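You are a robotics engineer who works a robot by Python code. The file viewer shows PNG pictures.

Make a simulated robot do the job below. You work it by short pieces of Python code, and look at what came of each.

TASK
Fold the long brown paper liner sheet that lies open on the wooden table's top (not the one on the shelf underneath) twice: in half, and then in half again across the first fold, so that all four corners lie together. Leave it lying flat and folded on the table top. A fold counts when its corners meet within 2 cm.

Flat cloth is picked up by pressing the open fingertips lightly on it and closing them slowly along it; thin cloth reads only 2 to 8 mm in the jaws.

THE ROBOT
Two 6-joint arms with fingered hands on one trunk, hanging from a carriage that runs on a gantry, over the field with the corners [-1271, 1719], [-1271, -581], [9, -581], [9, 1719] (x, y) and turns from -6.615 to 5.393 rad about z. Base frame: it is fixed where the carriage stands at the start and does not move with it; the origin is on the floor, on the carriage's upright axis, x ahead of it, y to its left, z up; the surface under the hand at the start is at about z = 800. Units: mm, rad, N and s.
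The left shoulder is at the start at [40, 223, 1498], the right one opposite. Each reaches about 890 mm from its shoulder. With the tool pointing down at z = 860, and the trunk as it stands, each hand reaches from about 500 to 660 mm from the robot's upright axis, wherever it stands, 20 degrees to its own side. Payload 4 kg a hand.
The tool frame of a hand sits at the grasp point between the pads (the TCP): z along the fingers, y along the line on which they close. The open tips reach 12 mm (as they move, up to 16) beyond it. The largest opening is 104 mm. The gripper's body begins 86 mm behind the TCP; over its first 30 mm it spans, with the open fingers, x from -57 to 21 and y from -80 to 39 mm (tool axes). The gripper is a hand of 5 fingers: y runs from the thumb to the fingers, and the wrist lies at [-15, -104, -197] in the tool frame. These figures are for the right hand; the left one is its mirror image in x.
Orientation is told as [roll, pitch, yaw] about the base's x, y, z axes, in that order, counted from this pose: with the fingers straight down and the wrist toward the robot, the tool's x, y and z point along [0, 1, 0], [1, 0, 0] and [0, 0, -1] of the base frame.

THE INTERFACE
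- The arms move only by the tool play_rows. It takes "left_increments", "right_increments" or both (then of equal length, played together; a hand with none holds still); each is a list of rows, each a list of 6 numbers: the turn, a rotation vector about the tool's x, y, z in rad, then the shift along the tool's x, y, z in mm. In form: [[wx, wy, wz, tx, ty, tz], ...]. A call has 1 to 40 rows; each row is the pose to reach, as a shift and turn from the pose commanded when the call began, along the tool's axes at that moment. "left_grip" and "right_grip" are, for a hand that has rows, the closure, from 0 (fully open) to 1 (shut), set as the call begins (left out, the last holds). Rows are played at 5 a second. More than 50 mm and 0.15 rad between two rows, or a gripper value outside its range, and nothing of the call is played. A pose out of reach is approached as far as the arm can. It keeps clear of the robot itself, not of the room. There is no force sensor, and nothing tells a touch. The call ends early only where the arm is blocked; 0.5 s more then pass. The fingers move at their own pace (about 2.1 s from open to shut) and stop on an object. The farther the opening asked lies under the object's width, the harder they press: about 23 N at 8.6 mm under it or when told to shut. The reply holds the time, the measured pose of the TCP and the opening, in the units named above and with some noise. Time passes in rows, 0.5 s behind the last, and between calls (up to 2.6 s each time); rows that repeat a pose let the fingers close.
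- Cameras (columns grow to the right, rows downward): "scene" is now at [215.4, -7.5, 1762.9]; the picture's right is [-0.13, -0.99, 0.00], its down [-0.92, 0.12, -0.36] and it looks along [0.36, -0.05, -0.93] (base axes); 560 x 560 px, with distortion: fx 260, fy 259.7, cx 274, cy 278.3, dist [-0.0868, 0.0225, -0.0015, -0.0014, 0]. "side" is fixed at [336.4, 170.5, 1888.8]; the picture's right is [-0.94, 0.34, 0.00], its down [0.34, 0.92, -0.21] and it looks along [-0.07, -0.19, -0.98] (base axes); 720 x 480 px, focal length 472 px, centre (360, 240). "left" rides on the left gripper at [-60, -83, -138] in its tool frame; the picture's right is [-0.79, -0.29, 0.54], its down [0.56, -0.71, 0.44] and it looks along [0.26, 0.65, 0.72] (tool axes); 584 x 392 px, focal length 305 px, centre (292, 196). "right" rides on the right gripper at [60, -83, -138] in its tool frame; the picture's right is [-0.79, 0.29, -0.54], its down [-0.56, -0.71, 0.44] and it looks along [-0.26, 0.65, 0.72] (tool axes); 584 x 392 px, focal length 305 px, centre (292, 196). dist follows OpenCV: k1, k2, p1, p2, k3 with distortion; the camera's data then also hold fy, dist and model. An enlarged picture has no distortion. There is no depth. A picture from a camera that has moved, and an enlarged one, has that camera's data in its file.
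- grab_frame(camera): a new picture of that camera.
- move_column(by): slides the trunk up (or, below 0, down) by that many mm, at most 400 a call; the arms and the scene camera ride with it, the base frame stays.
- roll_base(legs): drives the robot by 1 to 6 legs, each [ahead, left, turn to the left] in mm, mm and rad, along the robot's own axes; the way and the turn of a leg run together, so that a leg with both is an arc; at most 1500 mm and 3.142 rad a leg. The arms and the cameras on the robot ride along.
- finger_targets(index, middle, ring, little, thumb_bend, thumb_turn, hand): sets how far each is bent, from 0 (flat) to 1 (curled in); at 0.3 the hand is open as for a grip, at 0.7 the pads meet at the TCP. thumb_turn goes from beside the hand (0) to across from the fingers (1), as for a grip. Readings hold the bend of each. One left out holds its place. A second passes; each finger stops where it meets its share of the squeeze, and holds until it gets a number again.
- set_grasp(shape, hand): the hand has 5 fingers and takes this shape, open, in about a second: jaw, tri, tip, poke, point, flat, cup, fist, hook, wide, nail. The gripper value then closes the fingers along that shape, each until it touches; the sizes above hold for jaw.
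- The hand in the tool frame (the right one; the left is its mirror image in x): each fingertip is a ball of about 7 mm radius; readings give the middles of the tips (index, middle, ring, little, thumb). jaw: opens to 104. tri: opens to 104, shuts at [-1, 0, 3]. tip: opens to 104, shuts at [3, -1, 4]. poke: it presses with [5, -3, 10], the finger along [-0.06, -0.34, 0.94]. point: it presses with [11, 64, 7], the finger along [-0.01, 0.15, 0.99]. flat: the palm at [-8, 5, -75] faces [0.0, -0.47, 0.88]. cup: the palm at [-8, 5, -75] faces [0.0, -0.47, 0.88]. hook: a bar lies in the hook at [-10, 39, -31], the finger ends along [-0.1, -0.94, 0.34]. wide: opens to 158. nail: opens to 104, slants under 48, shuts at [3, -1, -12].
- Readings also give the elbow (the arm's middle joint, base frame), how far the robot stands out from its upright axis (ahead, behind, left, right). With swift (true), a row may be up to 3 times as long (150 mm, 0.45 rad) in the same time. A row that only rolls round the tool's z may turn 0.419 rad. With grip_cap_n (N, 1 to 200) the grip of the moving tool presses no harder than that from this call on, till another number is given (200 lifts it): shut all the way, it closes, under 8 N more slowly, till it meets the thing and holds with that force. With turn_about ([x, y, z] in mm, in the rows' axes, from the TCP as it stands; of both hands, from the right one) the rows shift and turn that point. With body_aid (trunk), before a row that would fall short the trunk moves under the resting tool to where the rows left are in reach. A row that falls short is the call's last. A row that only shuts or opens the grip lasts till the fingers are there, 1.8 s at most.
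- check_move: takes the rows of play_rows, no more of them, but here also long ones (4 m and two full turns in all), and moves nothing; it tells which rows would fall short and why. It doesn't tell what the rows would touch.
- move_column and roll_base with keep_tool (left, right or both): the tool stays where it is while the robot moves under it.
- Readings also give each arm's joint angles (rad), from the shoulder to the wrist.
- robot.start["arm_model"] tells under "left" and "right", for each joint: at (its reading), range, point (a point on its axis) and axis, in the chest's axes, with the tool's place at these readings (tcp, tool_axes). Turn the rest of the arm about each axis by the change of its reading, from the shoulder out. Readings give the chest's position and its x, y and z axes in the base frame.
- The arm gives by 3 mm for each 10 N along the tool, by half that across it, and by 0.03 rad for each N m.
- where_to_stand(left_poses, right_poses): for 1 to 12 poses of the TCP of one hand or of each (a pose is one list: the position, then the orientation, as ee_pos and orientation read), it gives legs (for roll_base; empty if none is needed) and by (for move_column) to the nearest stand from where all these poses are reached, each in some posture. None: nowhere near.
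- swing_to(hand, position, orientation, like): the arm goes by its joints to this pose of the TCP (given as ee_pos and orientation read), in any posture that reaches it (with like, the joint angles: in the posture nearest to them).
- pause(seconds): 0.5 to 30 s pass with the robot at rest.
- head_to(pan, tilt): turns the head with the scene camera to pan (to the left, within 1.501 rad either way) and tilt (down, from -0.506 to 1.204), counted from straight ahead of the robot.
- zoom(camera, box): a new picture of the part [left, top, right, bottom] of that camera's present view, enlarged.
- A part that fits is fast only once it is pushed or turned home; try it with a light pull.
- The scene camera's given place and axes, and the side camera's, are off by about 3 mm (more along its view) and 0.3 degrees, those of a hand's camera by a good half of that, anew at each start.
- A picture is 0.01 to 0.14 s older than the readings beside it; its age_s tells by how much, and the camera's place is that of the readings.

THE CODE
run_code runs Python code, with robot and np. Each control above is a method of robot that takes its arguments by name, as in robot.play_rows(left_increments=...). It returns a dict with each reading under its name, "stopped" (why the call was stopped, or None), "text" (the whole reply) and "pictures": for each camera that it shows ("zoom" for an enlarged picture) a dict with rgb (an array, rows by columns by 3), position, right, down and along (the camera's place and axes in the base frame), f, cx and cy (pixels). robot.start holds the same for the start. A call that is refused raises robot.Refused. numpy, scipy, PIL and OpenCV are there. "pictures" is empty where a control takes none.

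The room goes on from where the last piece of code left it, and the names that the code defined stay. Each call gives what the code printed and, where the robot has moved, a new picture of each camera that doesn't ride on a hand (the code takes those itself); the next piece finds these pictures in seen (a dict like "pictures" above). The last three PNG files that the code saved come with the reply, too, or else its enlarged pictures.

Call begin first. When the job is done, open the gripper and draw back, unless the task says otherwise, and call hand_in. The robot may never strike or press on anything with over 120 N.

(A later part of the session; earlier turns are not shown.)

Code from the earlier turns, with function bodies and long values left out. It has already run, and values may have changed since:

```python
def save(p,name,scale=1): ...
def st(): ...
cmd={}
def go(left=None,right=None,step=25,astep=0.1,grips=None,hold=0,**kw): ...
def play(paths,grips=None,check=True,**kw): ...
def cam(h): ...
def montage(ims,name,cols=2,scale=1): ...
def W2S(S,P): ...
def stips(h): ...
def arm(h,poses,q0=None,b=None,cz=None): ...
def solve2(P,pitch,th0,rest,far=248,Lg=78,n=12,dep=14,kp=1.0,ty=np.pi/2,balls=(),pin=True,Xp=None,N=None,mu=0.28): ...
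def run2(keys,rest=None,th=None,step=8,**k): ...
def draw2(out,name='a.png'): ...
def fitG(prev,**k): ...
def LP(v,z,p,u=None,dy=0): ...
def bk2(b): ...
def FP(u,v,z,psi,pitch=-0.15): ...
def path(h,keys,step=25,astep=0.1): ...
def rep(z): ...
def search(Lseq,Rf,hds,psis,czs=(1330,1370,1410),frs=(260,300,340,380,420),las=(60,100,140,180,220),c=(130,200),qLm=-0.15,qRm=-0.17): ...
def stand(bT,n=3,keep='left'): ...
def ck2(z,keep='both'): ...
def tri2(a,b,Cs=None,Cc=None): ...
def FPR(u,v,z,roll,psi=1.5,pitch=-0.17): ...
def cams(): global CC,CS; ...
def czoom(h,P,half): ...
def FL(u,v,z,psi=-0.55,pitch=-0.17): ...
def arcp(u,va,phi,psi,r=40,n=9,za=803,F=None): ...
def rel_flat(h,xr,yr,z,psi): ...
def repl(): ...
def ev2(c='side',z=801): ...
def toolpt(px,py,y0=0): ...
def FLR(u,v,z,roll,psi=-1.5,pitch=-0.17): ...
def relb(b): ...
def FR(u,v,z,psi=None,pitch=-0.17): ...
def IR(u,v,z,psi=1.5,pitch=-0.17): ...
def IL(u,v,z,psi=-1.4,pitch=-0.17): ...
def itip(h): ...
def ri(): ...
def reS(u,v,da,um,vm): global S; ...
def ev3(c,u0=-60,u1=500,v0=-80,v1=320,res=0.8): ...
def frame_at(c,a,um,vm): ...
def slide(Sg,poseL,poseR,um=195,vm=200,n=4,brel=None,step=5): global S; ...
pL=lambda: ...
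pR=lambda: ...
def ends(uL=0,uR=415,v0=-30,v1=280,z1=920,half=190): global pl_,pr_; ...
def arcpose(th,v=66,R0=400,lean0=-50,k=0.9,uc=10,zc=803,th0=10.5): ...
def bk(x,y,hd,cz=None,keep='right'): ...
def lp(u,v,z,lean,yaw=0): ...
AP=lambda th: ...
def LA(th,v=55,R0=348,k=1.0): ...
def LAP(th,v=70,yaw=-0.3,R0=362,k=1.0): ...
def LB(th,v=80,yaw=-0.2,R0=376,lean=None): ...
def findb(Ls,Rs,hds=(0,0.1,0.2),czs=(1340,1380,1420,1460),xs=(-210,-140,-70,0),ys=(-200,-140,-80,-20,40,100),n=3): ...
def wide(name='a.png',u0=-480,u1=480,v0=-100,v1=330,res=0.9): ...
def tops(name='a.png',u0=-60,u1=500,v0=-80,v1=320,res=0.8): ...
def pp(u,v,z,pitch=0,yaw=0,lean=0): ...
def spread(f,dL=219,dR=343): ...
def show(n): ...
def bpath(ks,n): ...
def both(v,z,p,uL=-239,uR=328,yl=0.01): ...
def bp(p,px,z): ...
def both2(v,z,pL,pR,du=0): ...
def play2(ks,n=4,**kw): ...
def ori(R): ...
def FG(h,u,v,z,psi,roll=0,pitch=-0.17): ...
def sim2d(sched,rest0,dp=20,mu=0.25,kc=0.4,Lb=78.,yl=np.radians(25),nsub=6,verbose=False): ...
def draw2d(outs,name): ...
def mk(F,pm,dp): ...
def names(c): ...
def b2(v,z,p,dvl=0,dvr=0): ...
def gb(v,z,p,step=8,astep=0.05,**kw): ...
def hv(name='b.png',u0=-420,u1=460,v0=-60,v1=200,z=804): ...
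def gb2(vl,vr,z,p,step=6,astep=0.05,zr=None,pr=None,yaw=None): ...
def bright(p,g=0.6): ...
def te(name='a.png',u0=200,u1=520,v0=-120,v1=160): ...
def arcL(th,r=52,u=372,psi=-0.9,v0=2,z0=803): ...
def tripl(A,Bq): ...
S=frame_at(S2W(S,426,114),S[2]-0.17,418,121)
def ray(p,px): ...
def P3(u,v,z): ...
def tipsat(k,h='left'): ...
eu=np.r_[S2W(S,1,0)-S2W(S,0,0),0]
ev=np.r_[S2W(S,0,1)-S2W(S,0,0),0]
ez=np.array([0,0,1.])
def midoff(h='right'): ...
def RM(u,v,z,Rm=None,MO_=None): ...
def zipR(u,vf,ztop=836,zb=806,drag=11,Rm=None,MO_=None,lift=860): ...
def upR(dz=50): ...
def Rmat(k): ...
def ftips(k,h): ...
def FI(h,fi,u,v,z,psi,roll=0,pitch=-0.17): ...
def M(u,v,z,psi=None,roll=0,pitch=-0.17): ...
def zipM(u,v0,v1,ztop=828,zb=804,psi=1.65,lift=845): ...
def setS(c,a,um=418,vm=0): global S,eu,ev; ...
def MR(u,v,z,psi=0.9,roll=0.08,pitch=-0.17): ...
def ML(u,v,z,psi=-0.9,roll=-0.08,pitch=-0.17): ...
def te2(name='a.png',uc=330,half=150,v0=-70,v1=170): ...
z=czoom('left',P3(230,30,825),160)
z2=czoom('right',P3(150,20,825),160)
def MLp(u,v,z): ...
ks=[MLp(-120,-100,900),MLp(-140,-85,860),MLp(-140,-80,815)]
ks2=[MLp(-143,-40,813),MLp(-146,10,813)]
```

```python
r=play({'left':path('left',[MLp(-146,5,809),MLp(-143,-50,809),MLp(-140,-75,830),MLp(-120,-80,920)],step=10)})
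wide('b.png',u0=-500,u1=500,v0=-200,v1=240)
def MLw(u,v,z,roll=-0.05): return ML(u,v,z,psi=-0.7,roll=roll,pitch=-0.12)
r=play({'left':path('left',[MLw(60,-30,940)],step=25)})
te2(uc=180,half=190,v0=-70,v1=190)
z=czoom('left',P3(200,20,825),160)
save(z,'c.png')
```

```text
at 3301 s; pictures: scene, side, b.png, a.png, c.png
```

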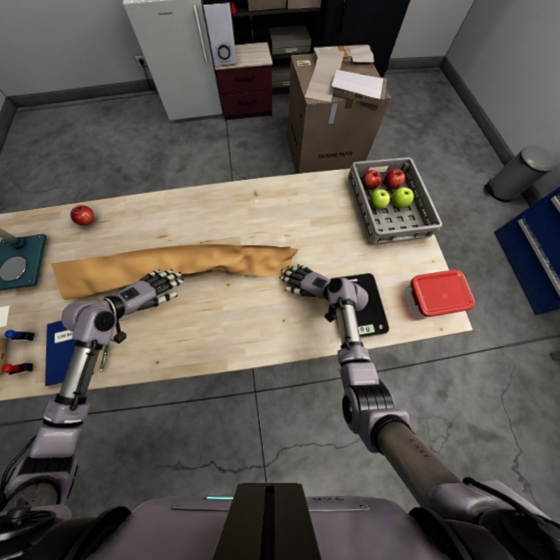

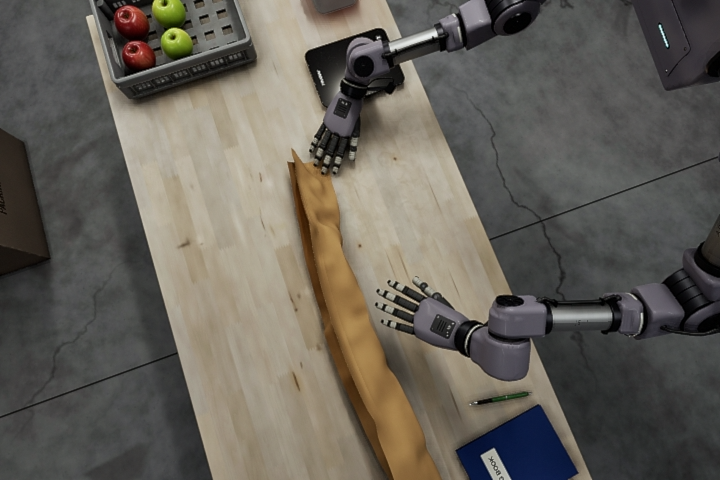

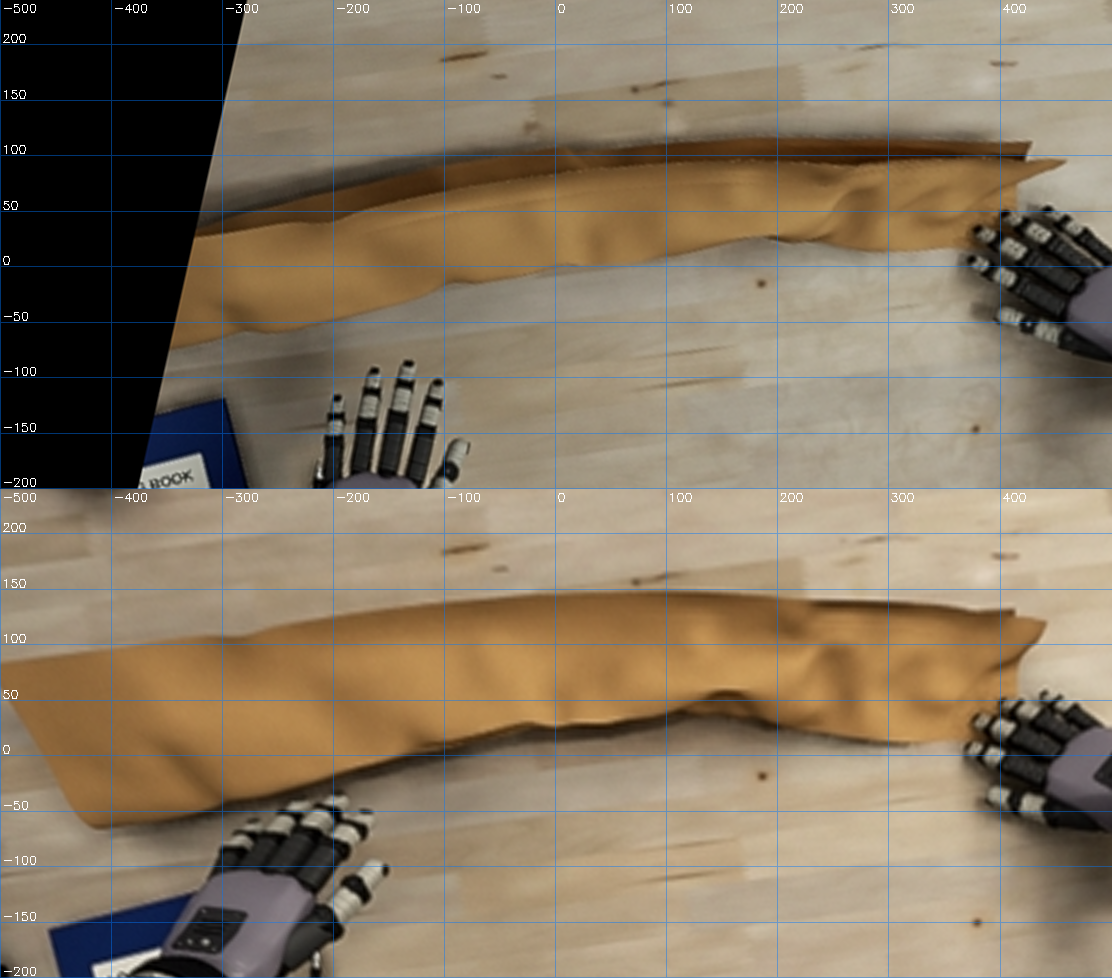

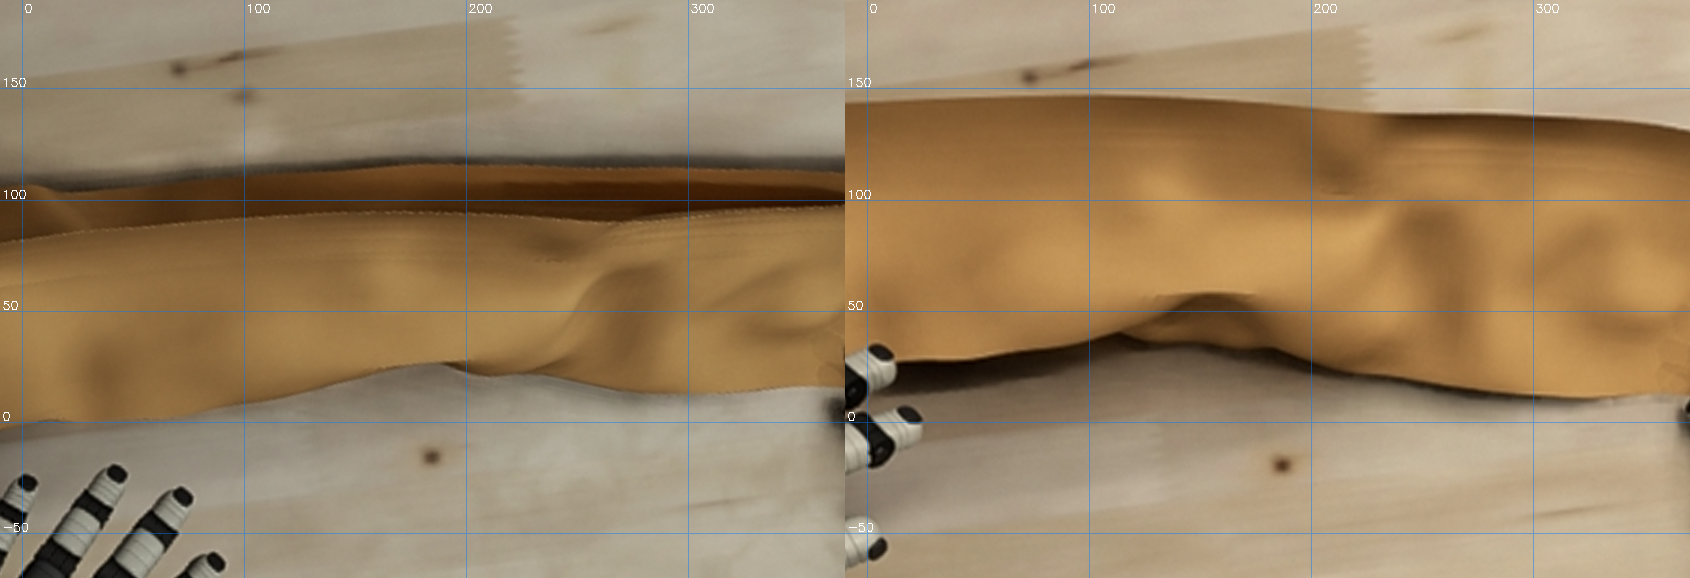

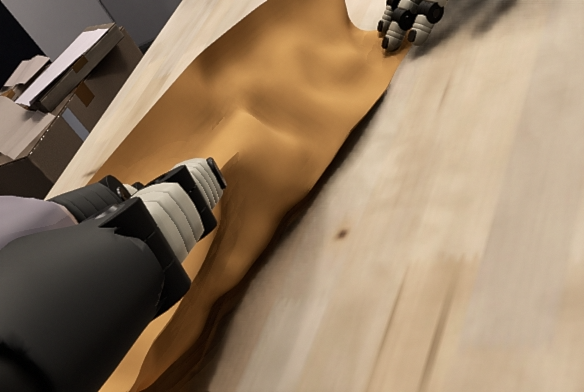

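```python
k=ML(0,-70,850,psi=0.05,roll=0,pitch=-0.3)
print(arm('left',[k]))
r=play({'left':path('left',[k],step=25)})
p=cam('left'); print(np.round(np.r_[W2S(S,p['position']),p['position'][2]]))
z=czoom('left',P3(150,20,825),150)
save(z,'a.png',2)
save(p,'b.png')
```

```text
[[ 0.     0.171  0.542 -0.404  0.141  0.     1.626 -0.085 -0.283  0.259]]
[  82. -283.  907.]
at 3304 s; pictures: scene, side, a.png, b.png
```

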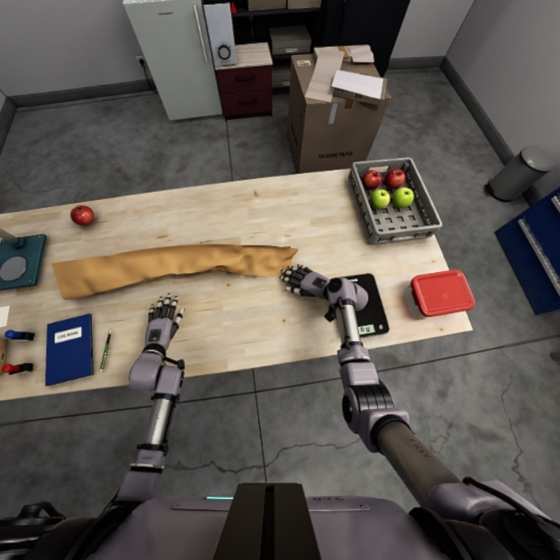

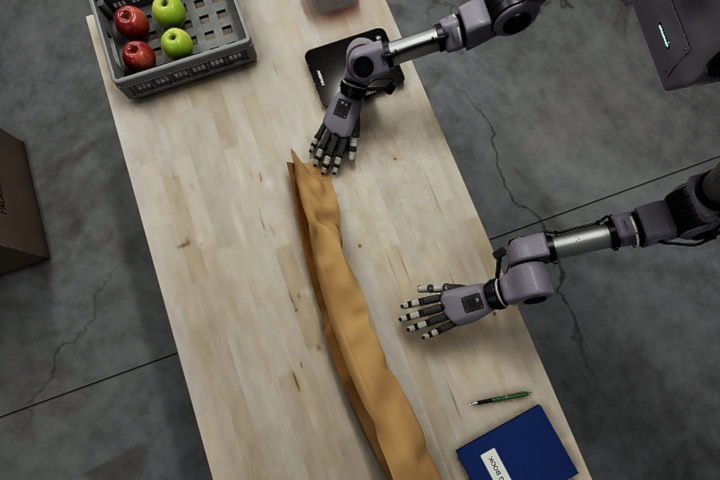

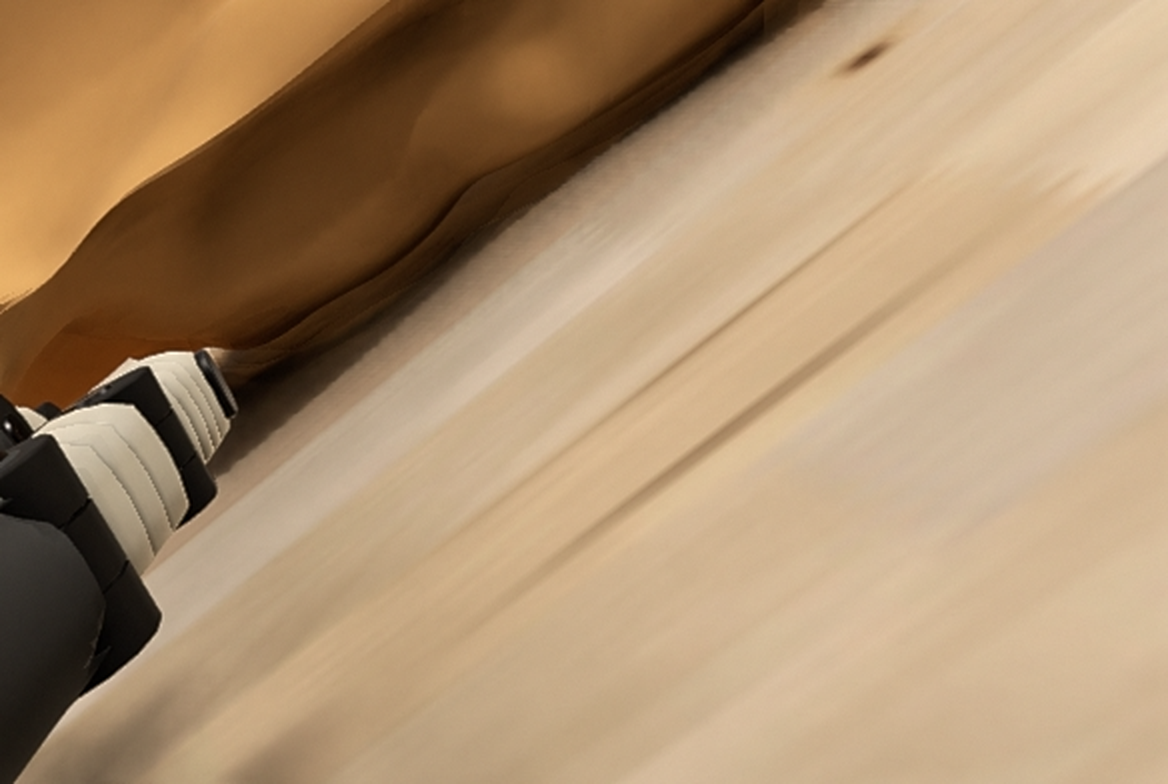

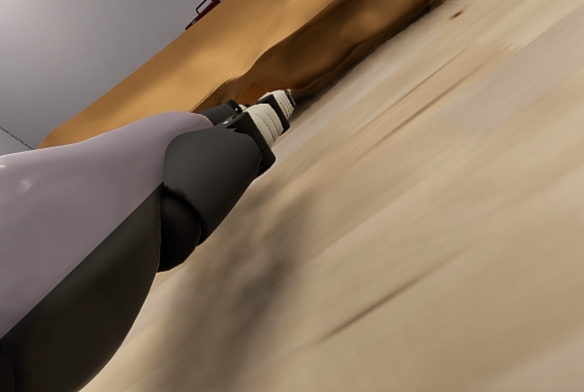

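```python
import cv2
from PIL import Image, ImageDraw
def proj(p,W):
    d=W-np.array(p['position']); x=d@np.array(p['right']); y=d@np.array(p['down']); zz=d@np.array(p['along'])
    zz=np.where(zz<1,1,zz)
    return p['cx']+p['f']*x/zz, p['cy']+p['f']*y/zz
def elev(p,v,u0,u1,z0=780,z1=900,res=0.35,gam=0.7):
    U,Z=np.meshgrid(np.arange(u0,u1,res),np.arange(z1,z0,-res))
    W=np.r_[S[:2],0]+U[...,None]*eu+v*ev+Z[...,None]*ez
    X,Y=proj(p,W)
    im=cv2.remap(np.ascontiguousarray(p['rgb']),X.astype(np.float32),Y.astype(np.float32),cv2.INTER_CUBIC)
    im=(255*(im/255.)**gam).astype(np.uint8)
    I=Image.fromarray(im); d=ImageDraw.Draw(I)
    for u in range(int(np.ceil(u0/50)*50),int(u1),50):
        d.line([((u-u0)/res,0),((u-u0)/res,8)],fill=(0,120,255)); d.text(((u-u0)/res+2,8),str(u),fill=(0,60,255))
    for z in range(800,int(z1),20):
        d.line([(0,(z1-z)/res),(12,(z1-z)/res)],fill=(0,120,255)); d.text((14,(z1-z)/res-5),str(z),fill=(0,60,255))
    return np.array(I)
ims=[]
for uu in [40,-80,-200]:
    k=ML(uu-60,-75-max(0,-uu*0.2),880,psi=-0.1,roll=0.35,pitch=-0.5)
    print(arm('left',[k]))
    r=play({'left':path('left',[k],step=25)})
    p=cam('left'); print(np.round(np.r_[W2S(S,p['position']),p['position'][2]]), ftips(k,'left').round(0).tolist())
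    ims.append(elev(p,15-max(0,-uu*0.15),uu-120,uu+260))
    if uu==40: save(p,'b.png')
    break
montage(ims,'a.png',1)
```

```text
[[ 0.105  0.019  0.612 -0.419  0.211  0.     1.499 -0.112  0.075 -0.027]]
Traceback (most recent call last):
  File "code480", line 23, in <module>
    r=play({'left':path('left',[k],step=25)})
  File "code9", line 12, in play
    if bad: raise RuntimeError('would fall short: %s'%bad)
            ^^^^^^^^^^^^^^^^^^^^^^^^^^^^^^^^^^^^^^^^^^^^^^
RuntimeError: would fall short: [('left hand would fall short', "row 3, 4, 5 (row 3: the arm can't take that pose from this posture; short by 12.0 mm and 0.087 rad; another posture of the arm reaches the last pose; with body_aid the robot looks for a place from which the rows are in reach)")]
at 3304 s; pictures: scene, side
```

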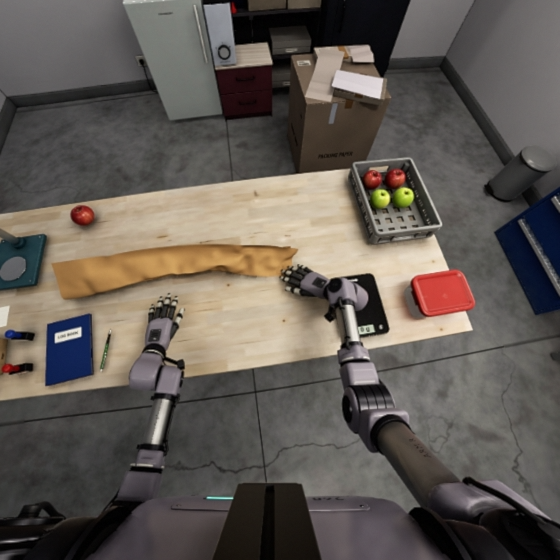

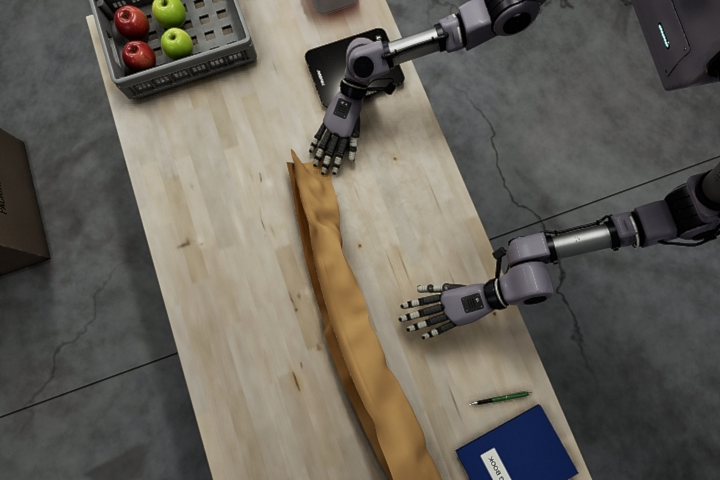

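```python
ims=[]
for uu in [40,-100,-230]:
    k=ML(uu,-70-max(0,-uu*0.2),895,psi=-0.1,roll=0,pitch=-0.2)
    print(arm('left',[k]))
    try:
        r=play({'left':path('left',[k],step=25)})
    except Exception as e:
        print(e); break
    p=cam('left'); print(np.round(np.r_[W2S(S,p['position']),p['position'][2]]))
    ims.append(elev(p,15-max(0,-uu*0.15),uu-60,uu+300))
montage(ims,'a.png',1)
```

```text
[[ 0.     0.396  0.576 -0.438  0.175  0.     1.931  0.184 -0.643 -0.034]]
[  90. -285.  974.]
[[ 0.001  0.212  0.591 -0.561  0.658  0.     1.794  0.452 -0.349  0.174]]
[ -49. -307.  972.]
[[ 0.001  0.029  0.505 -0.647  1.061  0.     1.58   1.627 -0.1   -0.618]]
[-179. -332.  972.]
at 3310 s; pictures: scene, side, a.png
```

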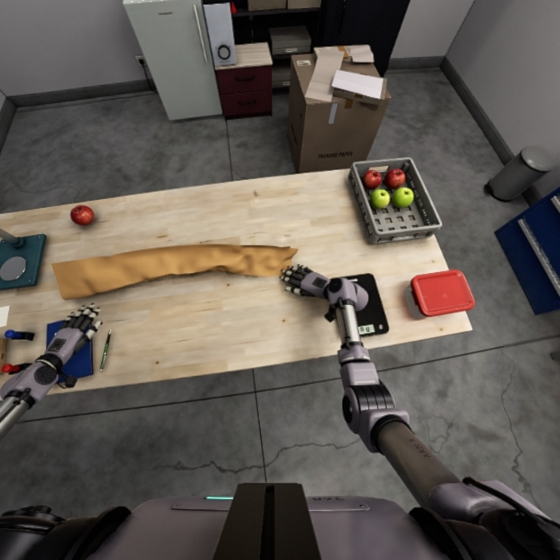

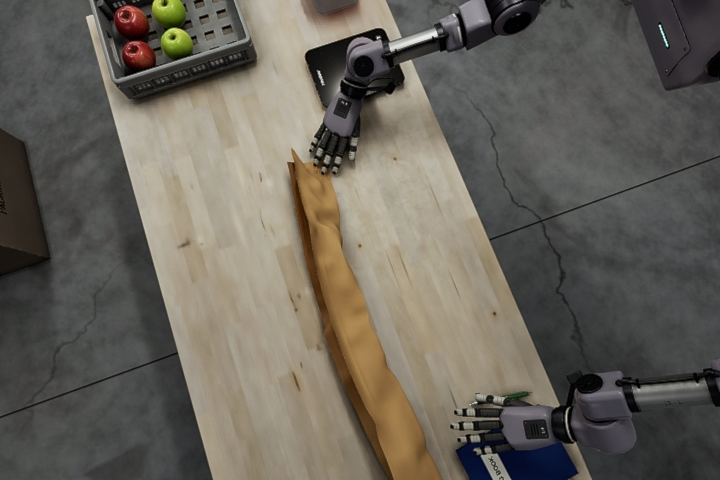

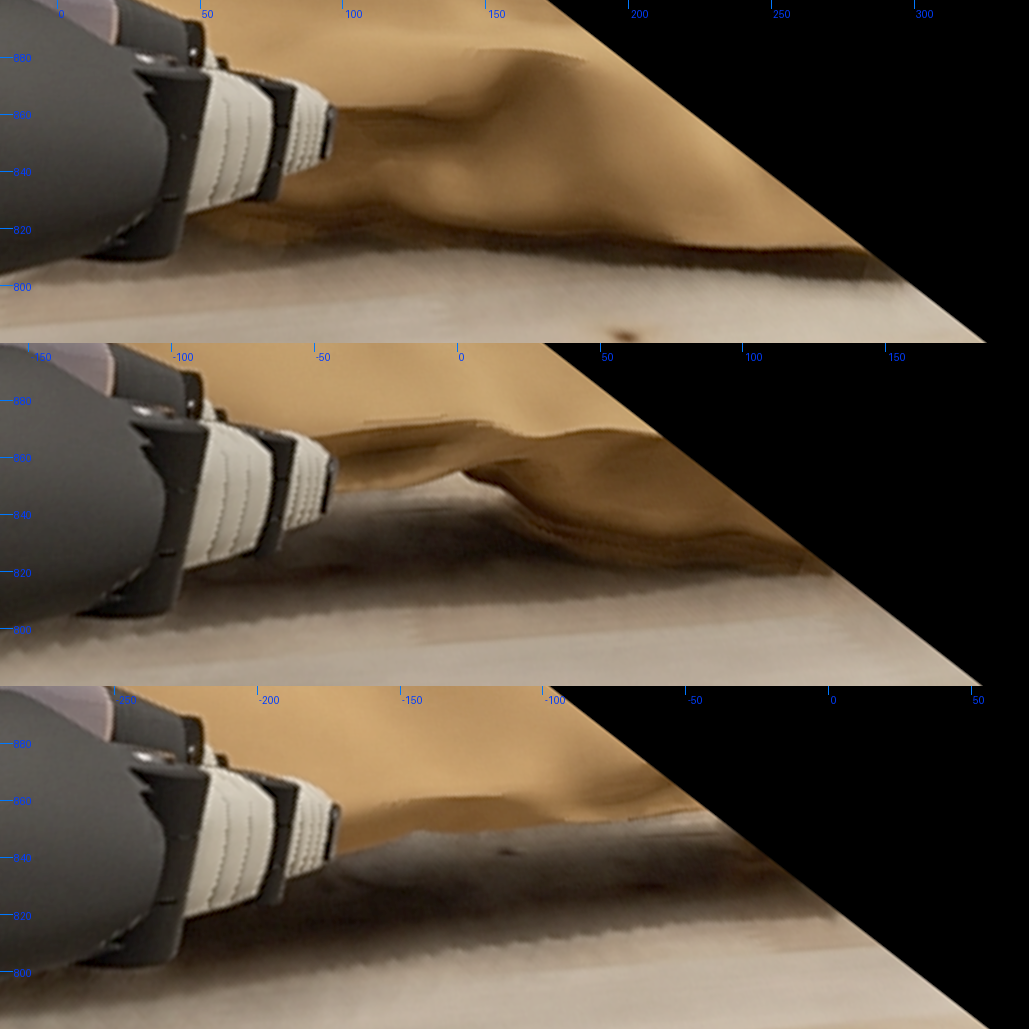

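```python
ks=[ML(-100,-70,930,psi=-0.4,roll=0),MLw(60,0,950),MLw(165,60,930),MLw(165,62,897)]
print(arm('left',ks+[MLw(165,99,815)]))
r=play({'left':path('left',ks,step=25)})
r=play({'left':path('left',[MLw(165,75,875),MLw(165,88,850)],step=6)})
te2('b.png',uc=230,half=210,v0=-70,v1=190)
r=play({'left':path('left',[MLw(165,96,830),MLw(165,99,818)],step=5)})
print(stips('left'))
te2('a.png',uc=230,half=210,v0=-70,v1=190)
wide('c.png',u0=-500,u1=500,v0=-200,v1=240)
```

```text
[[ 0.     0.149  0.625 -0.527  0.997  0.     1.79   1.267 -0.386 -0.46 ]
 [ 0.     0.365  0.714 -0.061  0.574  0.     1.799  1.045 -1.082 -0.626]
 [ 0.     0.429  0.577  0.145  0.176  0.     1.645  0.69  -1.21  -0.687]
 [ 0.     0.411  0.564  0.156  0.162  0.     1.533  0.704 -1.133 -0.76 ]
 [ 0.     0.258  0.531  0.36   0.129  0.     1.007  0.809 -0.909 -1.035]]
[[178.0, 76.0, 822.0], [165.0, 102.0, 818.0], [141.0, 110.0, 820.0], [107.0, 107.0, 827.0], [169.0, 29.0, 841.0]]
at 3326 s; pictures: scene, side, b.png, a.png, c.png
```

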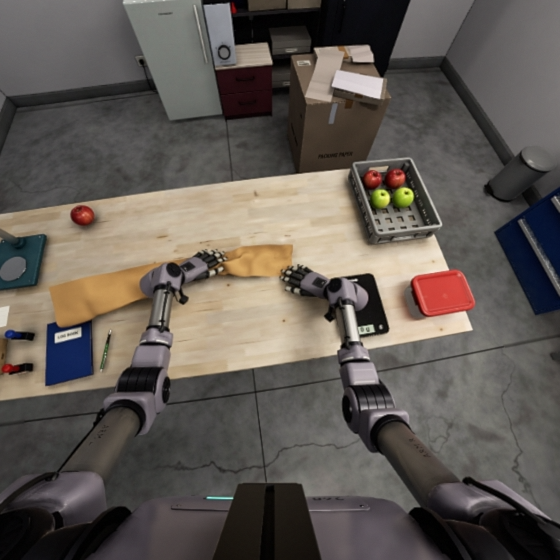

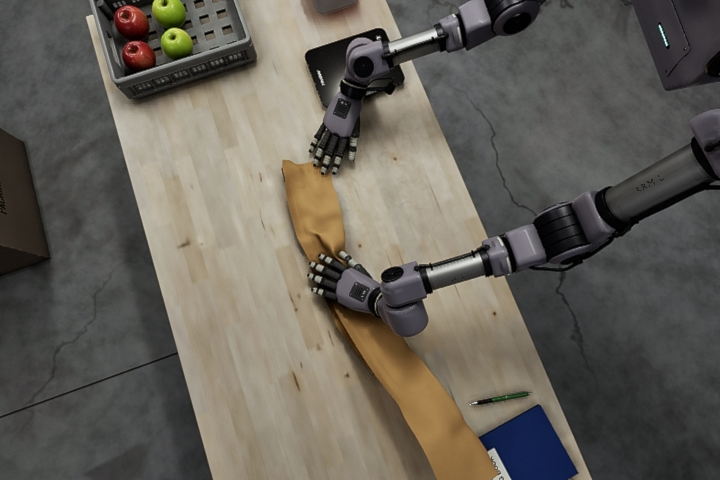

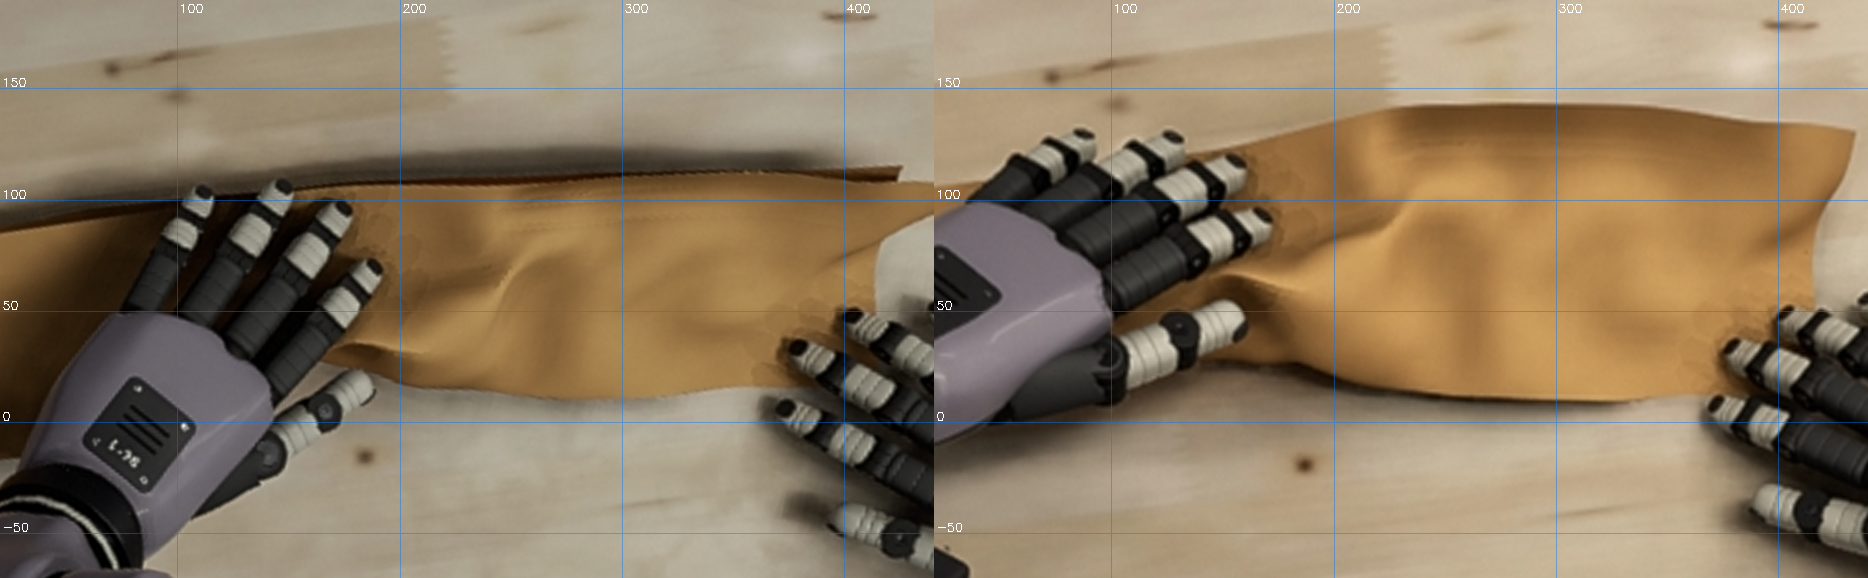

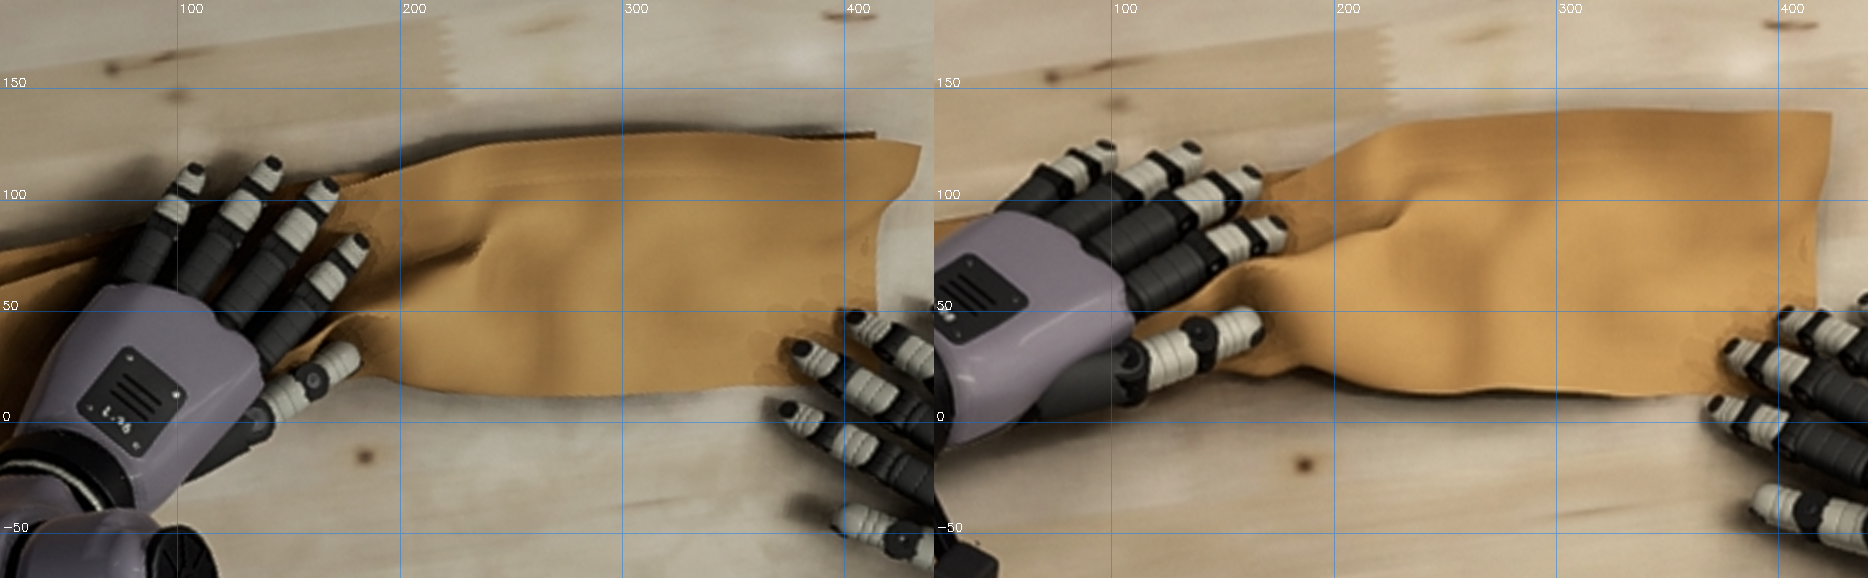

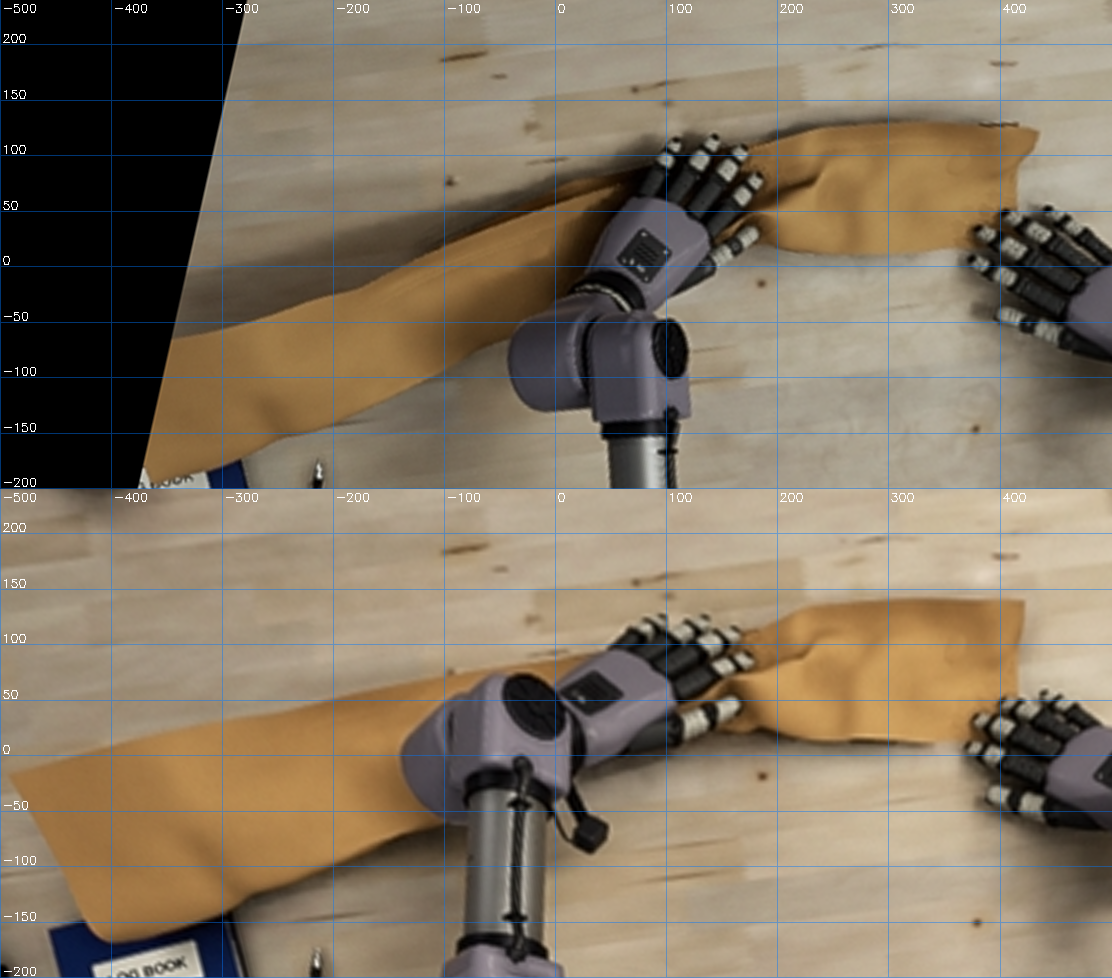

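```python
Lh=cmd['left']; Rh=cmd['right']
for b in [(-270,-20,-0.15),(-260,0,-0.15)]:
    print(arm('left',[Lh],b=b,cz=1403)[0], arm('right',[MR(240,24,805)],b=b,cz=1403)[0])
bk(-265,-5,-0.15,1403,'both')
r=go(left=MLw(165,99,816),step=5)
st(); print(stips('left'),stips('right'))
te2('a.png',uc=230,half=210,v0=-70,v1=190)
```

```text
[ 0.     0.311  0.342  0.321 -0.059  0.     1.078  0.57  -0.871 -0.913] [ 0.     0.321  0.242  0.238 -0.16   0.     1.117  0.632 -0.961 -1.15 ]
[ 0.     0.327  0.299  0.297 -0.103  0.     1.106  0.516 -0.865 -0.89 ] [ 0.     0.331  0.281  0.21  -0.12   0.     1.165  0.669 -0.989 -1.155]
[-262.9, -7.2, -0.152] None [457.2 -42.8 769.3] [109.2  13.8 786.3]
left [301.9, 39.9, 785.1] [-0.05, -0.125, -0.83] w 96.1 q [0.321, -0.082, 0.0, 1.07, 0.552, -0.859, -0.911]
right [200.1, -299.3, 767.7] [0.047, -0.189, 0.759] w 0.0 q [0.269, 0.155, 0.0, 1.075, 0.993, -1.031, -1.307]
base [-262.9, -7.2, -0.152] chest [-266.0, -7.9, 1401.4] t 3333.2
[[177.0, 75.0, 822.0], [165.0, 99.0, 818.0], [140.0, 108.0, 819.0], [106.0, 105.0, 827.0], [167.0, 30.0, 841.0]] [[378.0, 3.0, 810.0], [384.0, 29.0, 809.0], [408.0, 43.0, 808.0], [444.0, 46.0, 814.0], [397.0, -43.0, 826.0]]
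at 3334 s; pictures: scene, side, a.png
```

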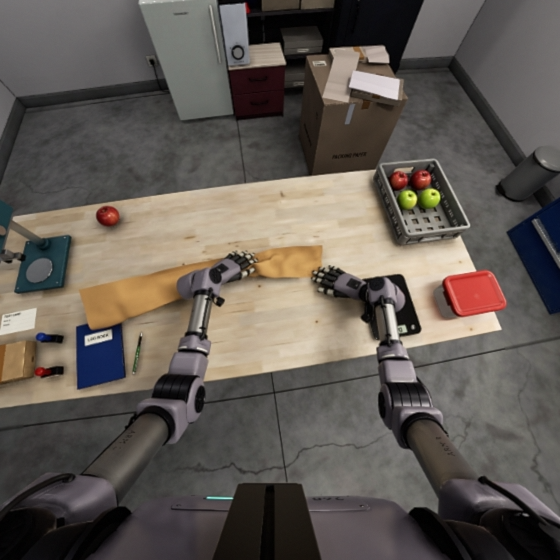

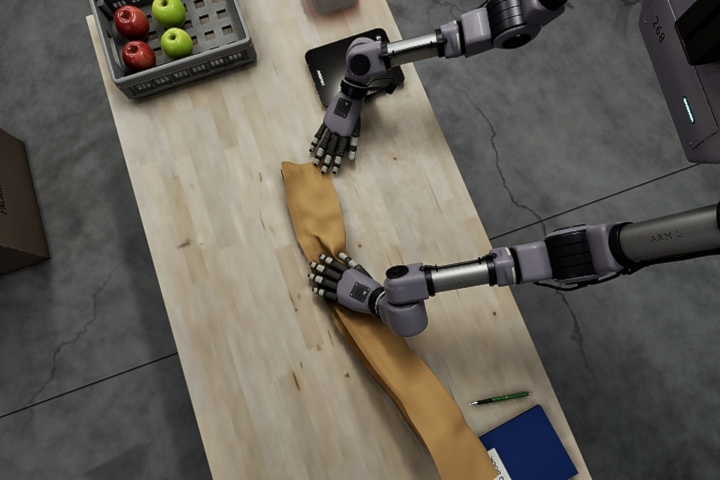

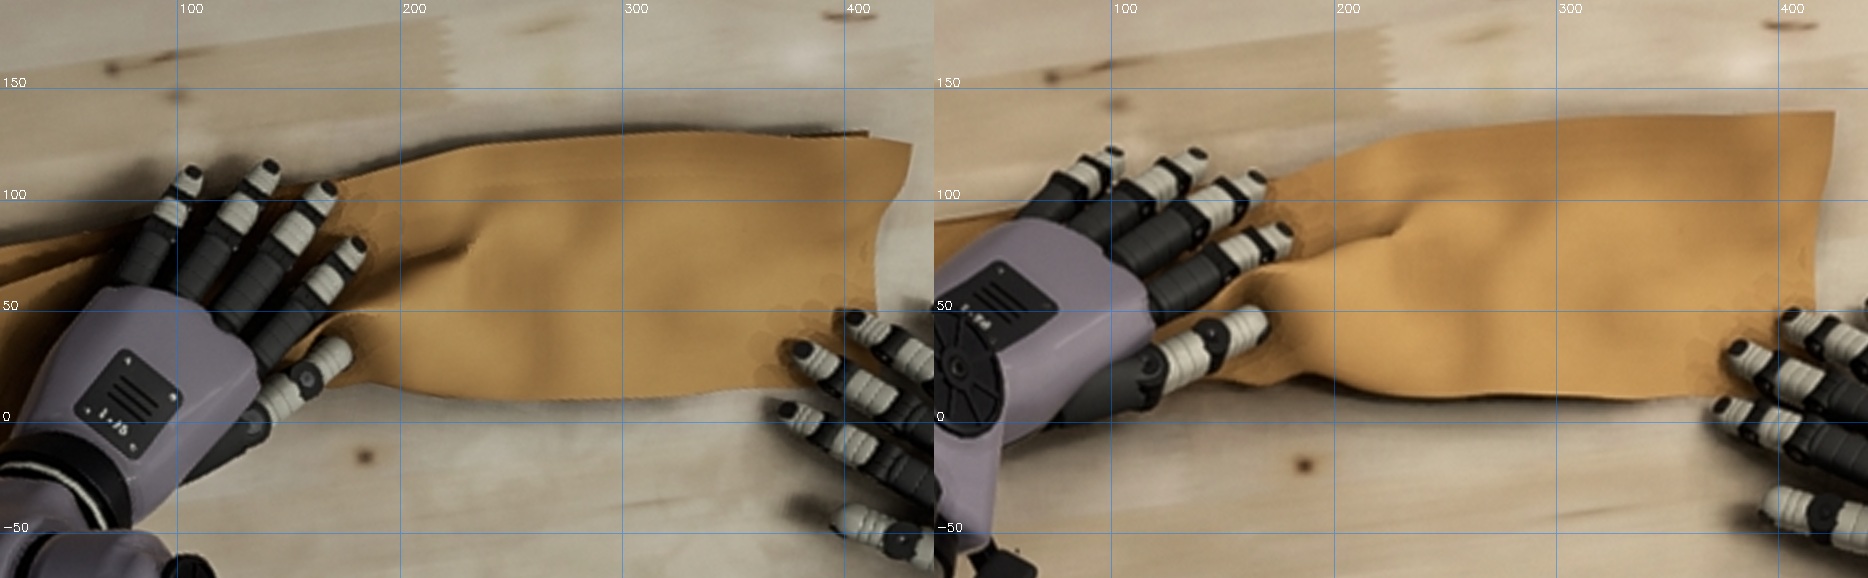

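```python
def MRz(u,v,z): return MR(u,v,z,psi=0.75,roll=0.14)
print(ftips(MRz(300,22,805),'right').round(0))
def stepR(u,v,zb=804,lift=845,dv=0,F=MRz):
    c=ftips(cmd['right'],'right')[1]
    P=path('right',[F(c[0],c[1],lift),F(u,v-dv,lift+5),F(u,v-dv,828)],step=14)
    play({'right':P})
    play({'right':path('right',[F(u,v,812),F(u,v,zb)],step=5)})
    return stips('right')[1:4]
for u in [355,325]:
    print(stepR(u,22))
te2('b.png',uc=230,half=210,v0=-70,v1=190)
for u in [295,265]:
    print(stepR(u,21))
te2('a.png',uc=230,half=210,v0=-70,v1=190)
```

```text
[[290.  -2. 811.]
 [300.  22. 805.]
 [324.  31. 805.]
 [360.  30. 809.]
 [303. -49. 830.]]
[[354.0, 24.0, 807.0], [379.0, 34.0, 807.0], [415.0, 32.0, 809.0]]
[[325.0, 23.0, 806.0], [350.0, 34.0, 807.0], [386.0, 32.0, 808.0]]
[[294.0, 24.0, 808.0], [319.0, 33.0, 806.0], [355.0, 31.0, 808.0]]
[[266.0, 24.0, 812.0], [290.0, 33.0, 807.0], [326.0, 30.0, 808.0]]
at 3353 s; pictures: scene, side, b.png, a.png
```

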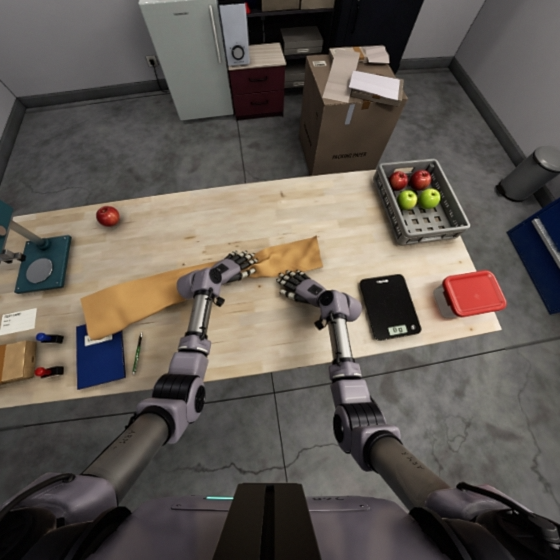

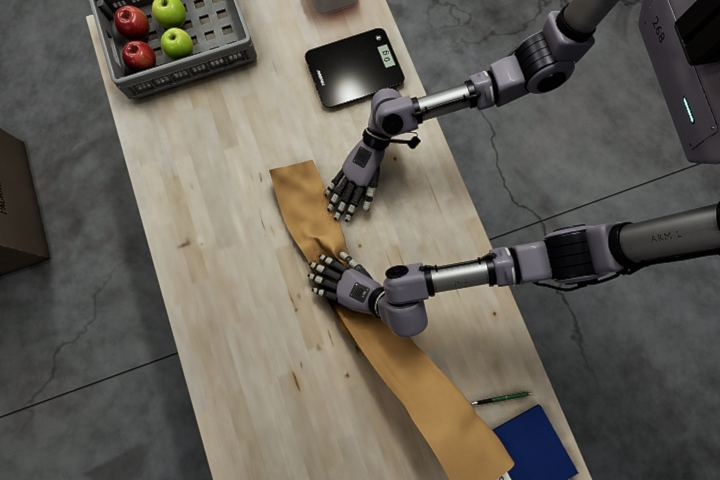

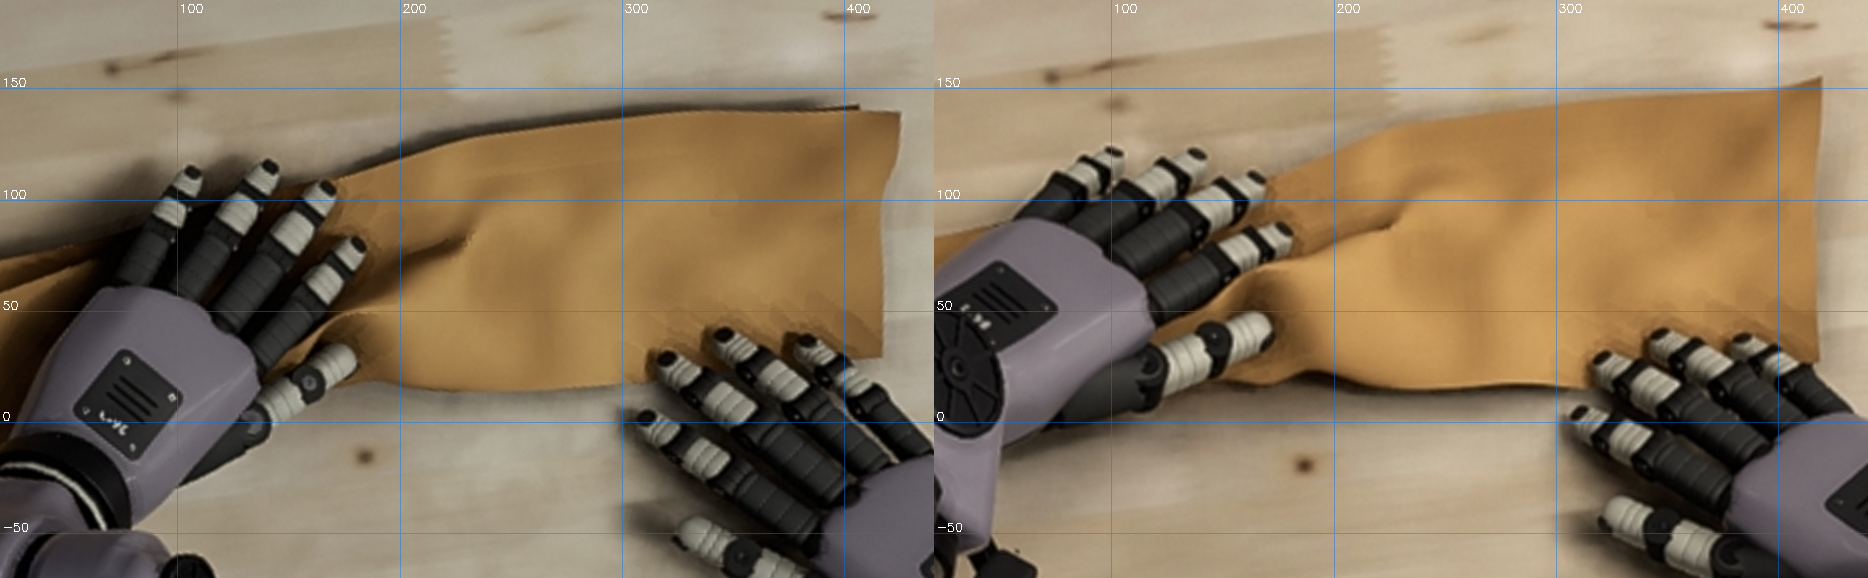

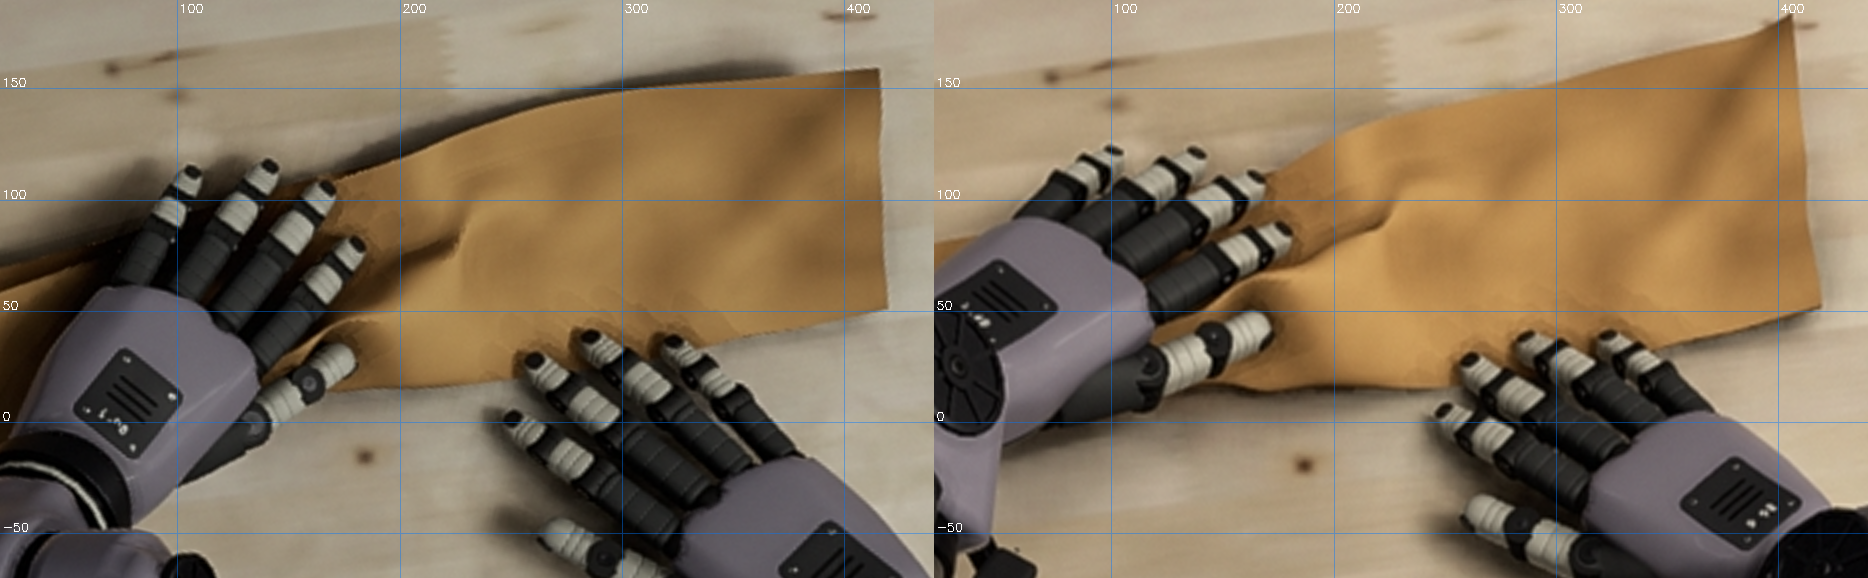

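```python
def MRz(u,v,z): return MR(u,v,z,psi=0.95,roll=0.14)
print(stepR(240,20,dv=-4,F=MRz))
te2('b.png',uc=230,half=210,v0=-70,v1=210)
print(stepR(217,15,dv=-6,F=MRz))
te2('a.png',uc=230,half=210,v0=-70,v1=210)
z=czoom('left',P3(170,10,820),90)
z2=czoom('right',P3(160,0,820),90)
montage([z['rgb'],z2['rgb']],'c.png',2)
st()
```

```text
[[239.0, 22.0, 807.0], [261.0, 37.0, 805.0], [296.0, 42.0, 808.0]]
[[216.0, 18.0, 806.0], [238.0, 32.0, 807.0], [274.0, 37.0, 808.0]]
left [302.7, 40.4, 784.0] [-0.048, -0.121, -0.83] w 0.0 q [0.319, -0.082, 0.0, 1.07, 0.548, -0.859, -0.911]
right [210.9, -132.5, 768.2] [0.135, -0.179, 0.794] w 0.0 q [0.264, -0.152, 0.0, 1.08, 0.691, -1.016, -1.18]
base [-262.9, -7.1, -0.152] chest [-266.0, -7.8, 1401.5] t 3364.9
at 3366 s; pictures: scene, side, b.png, a.png, c.png
```

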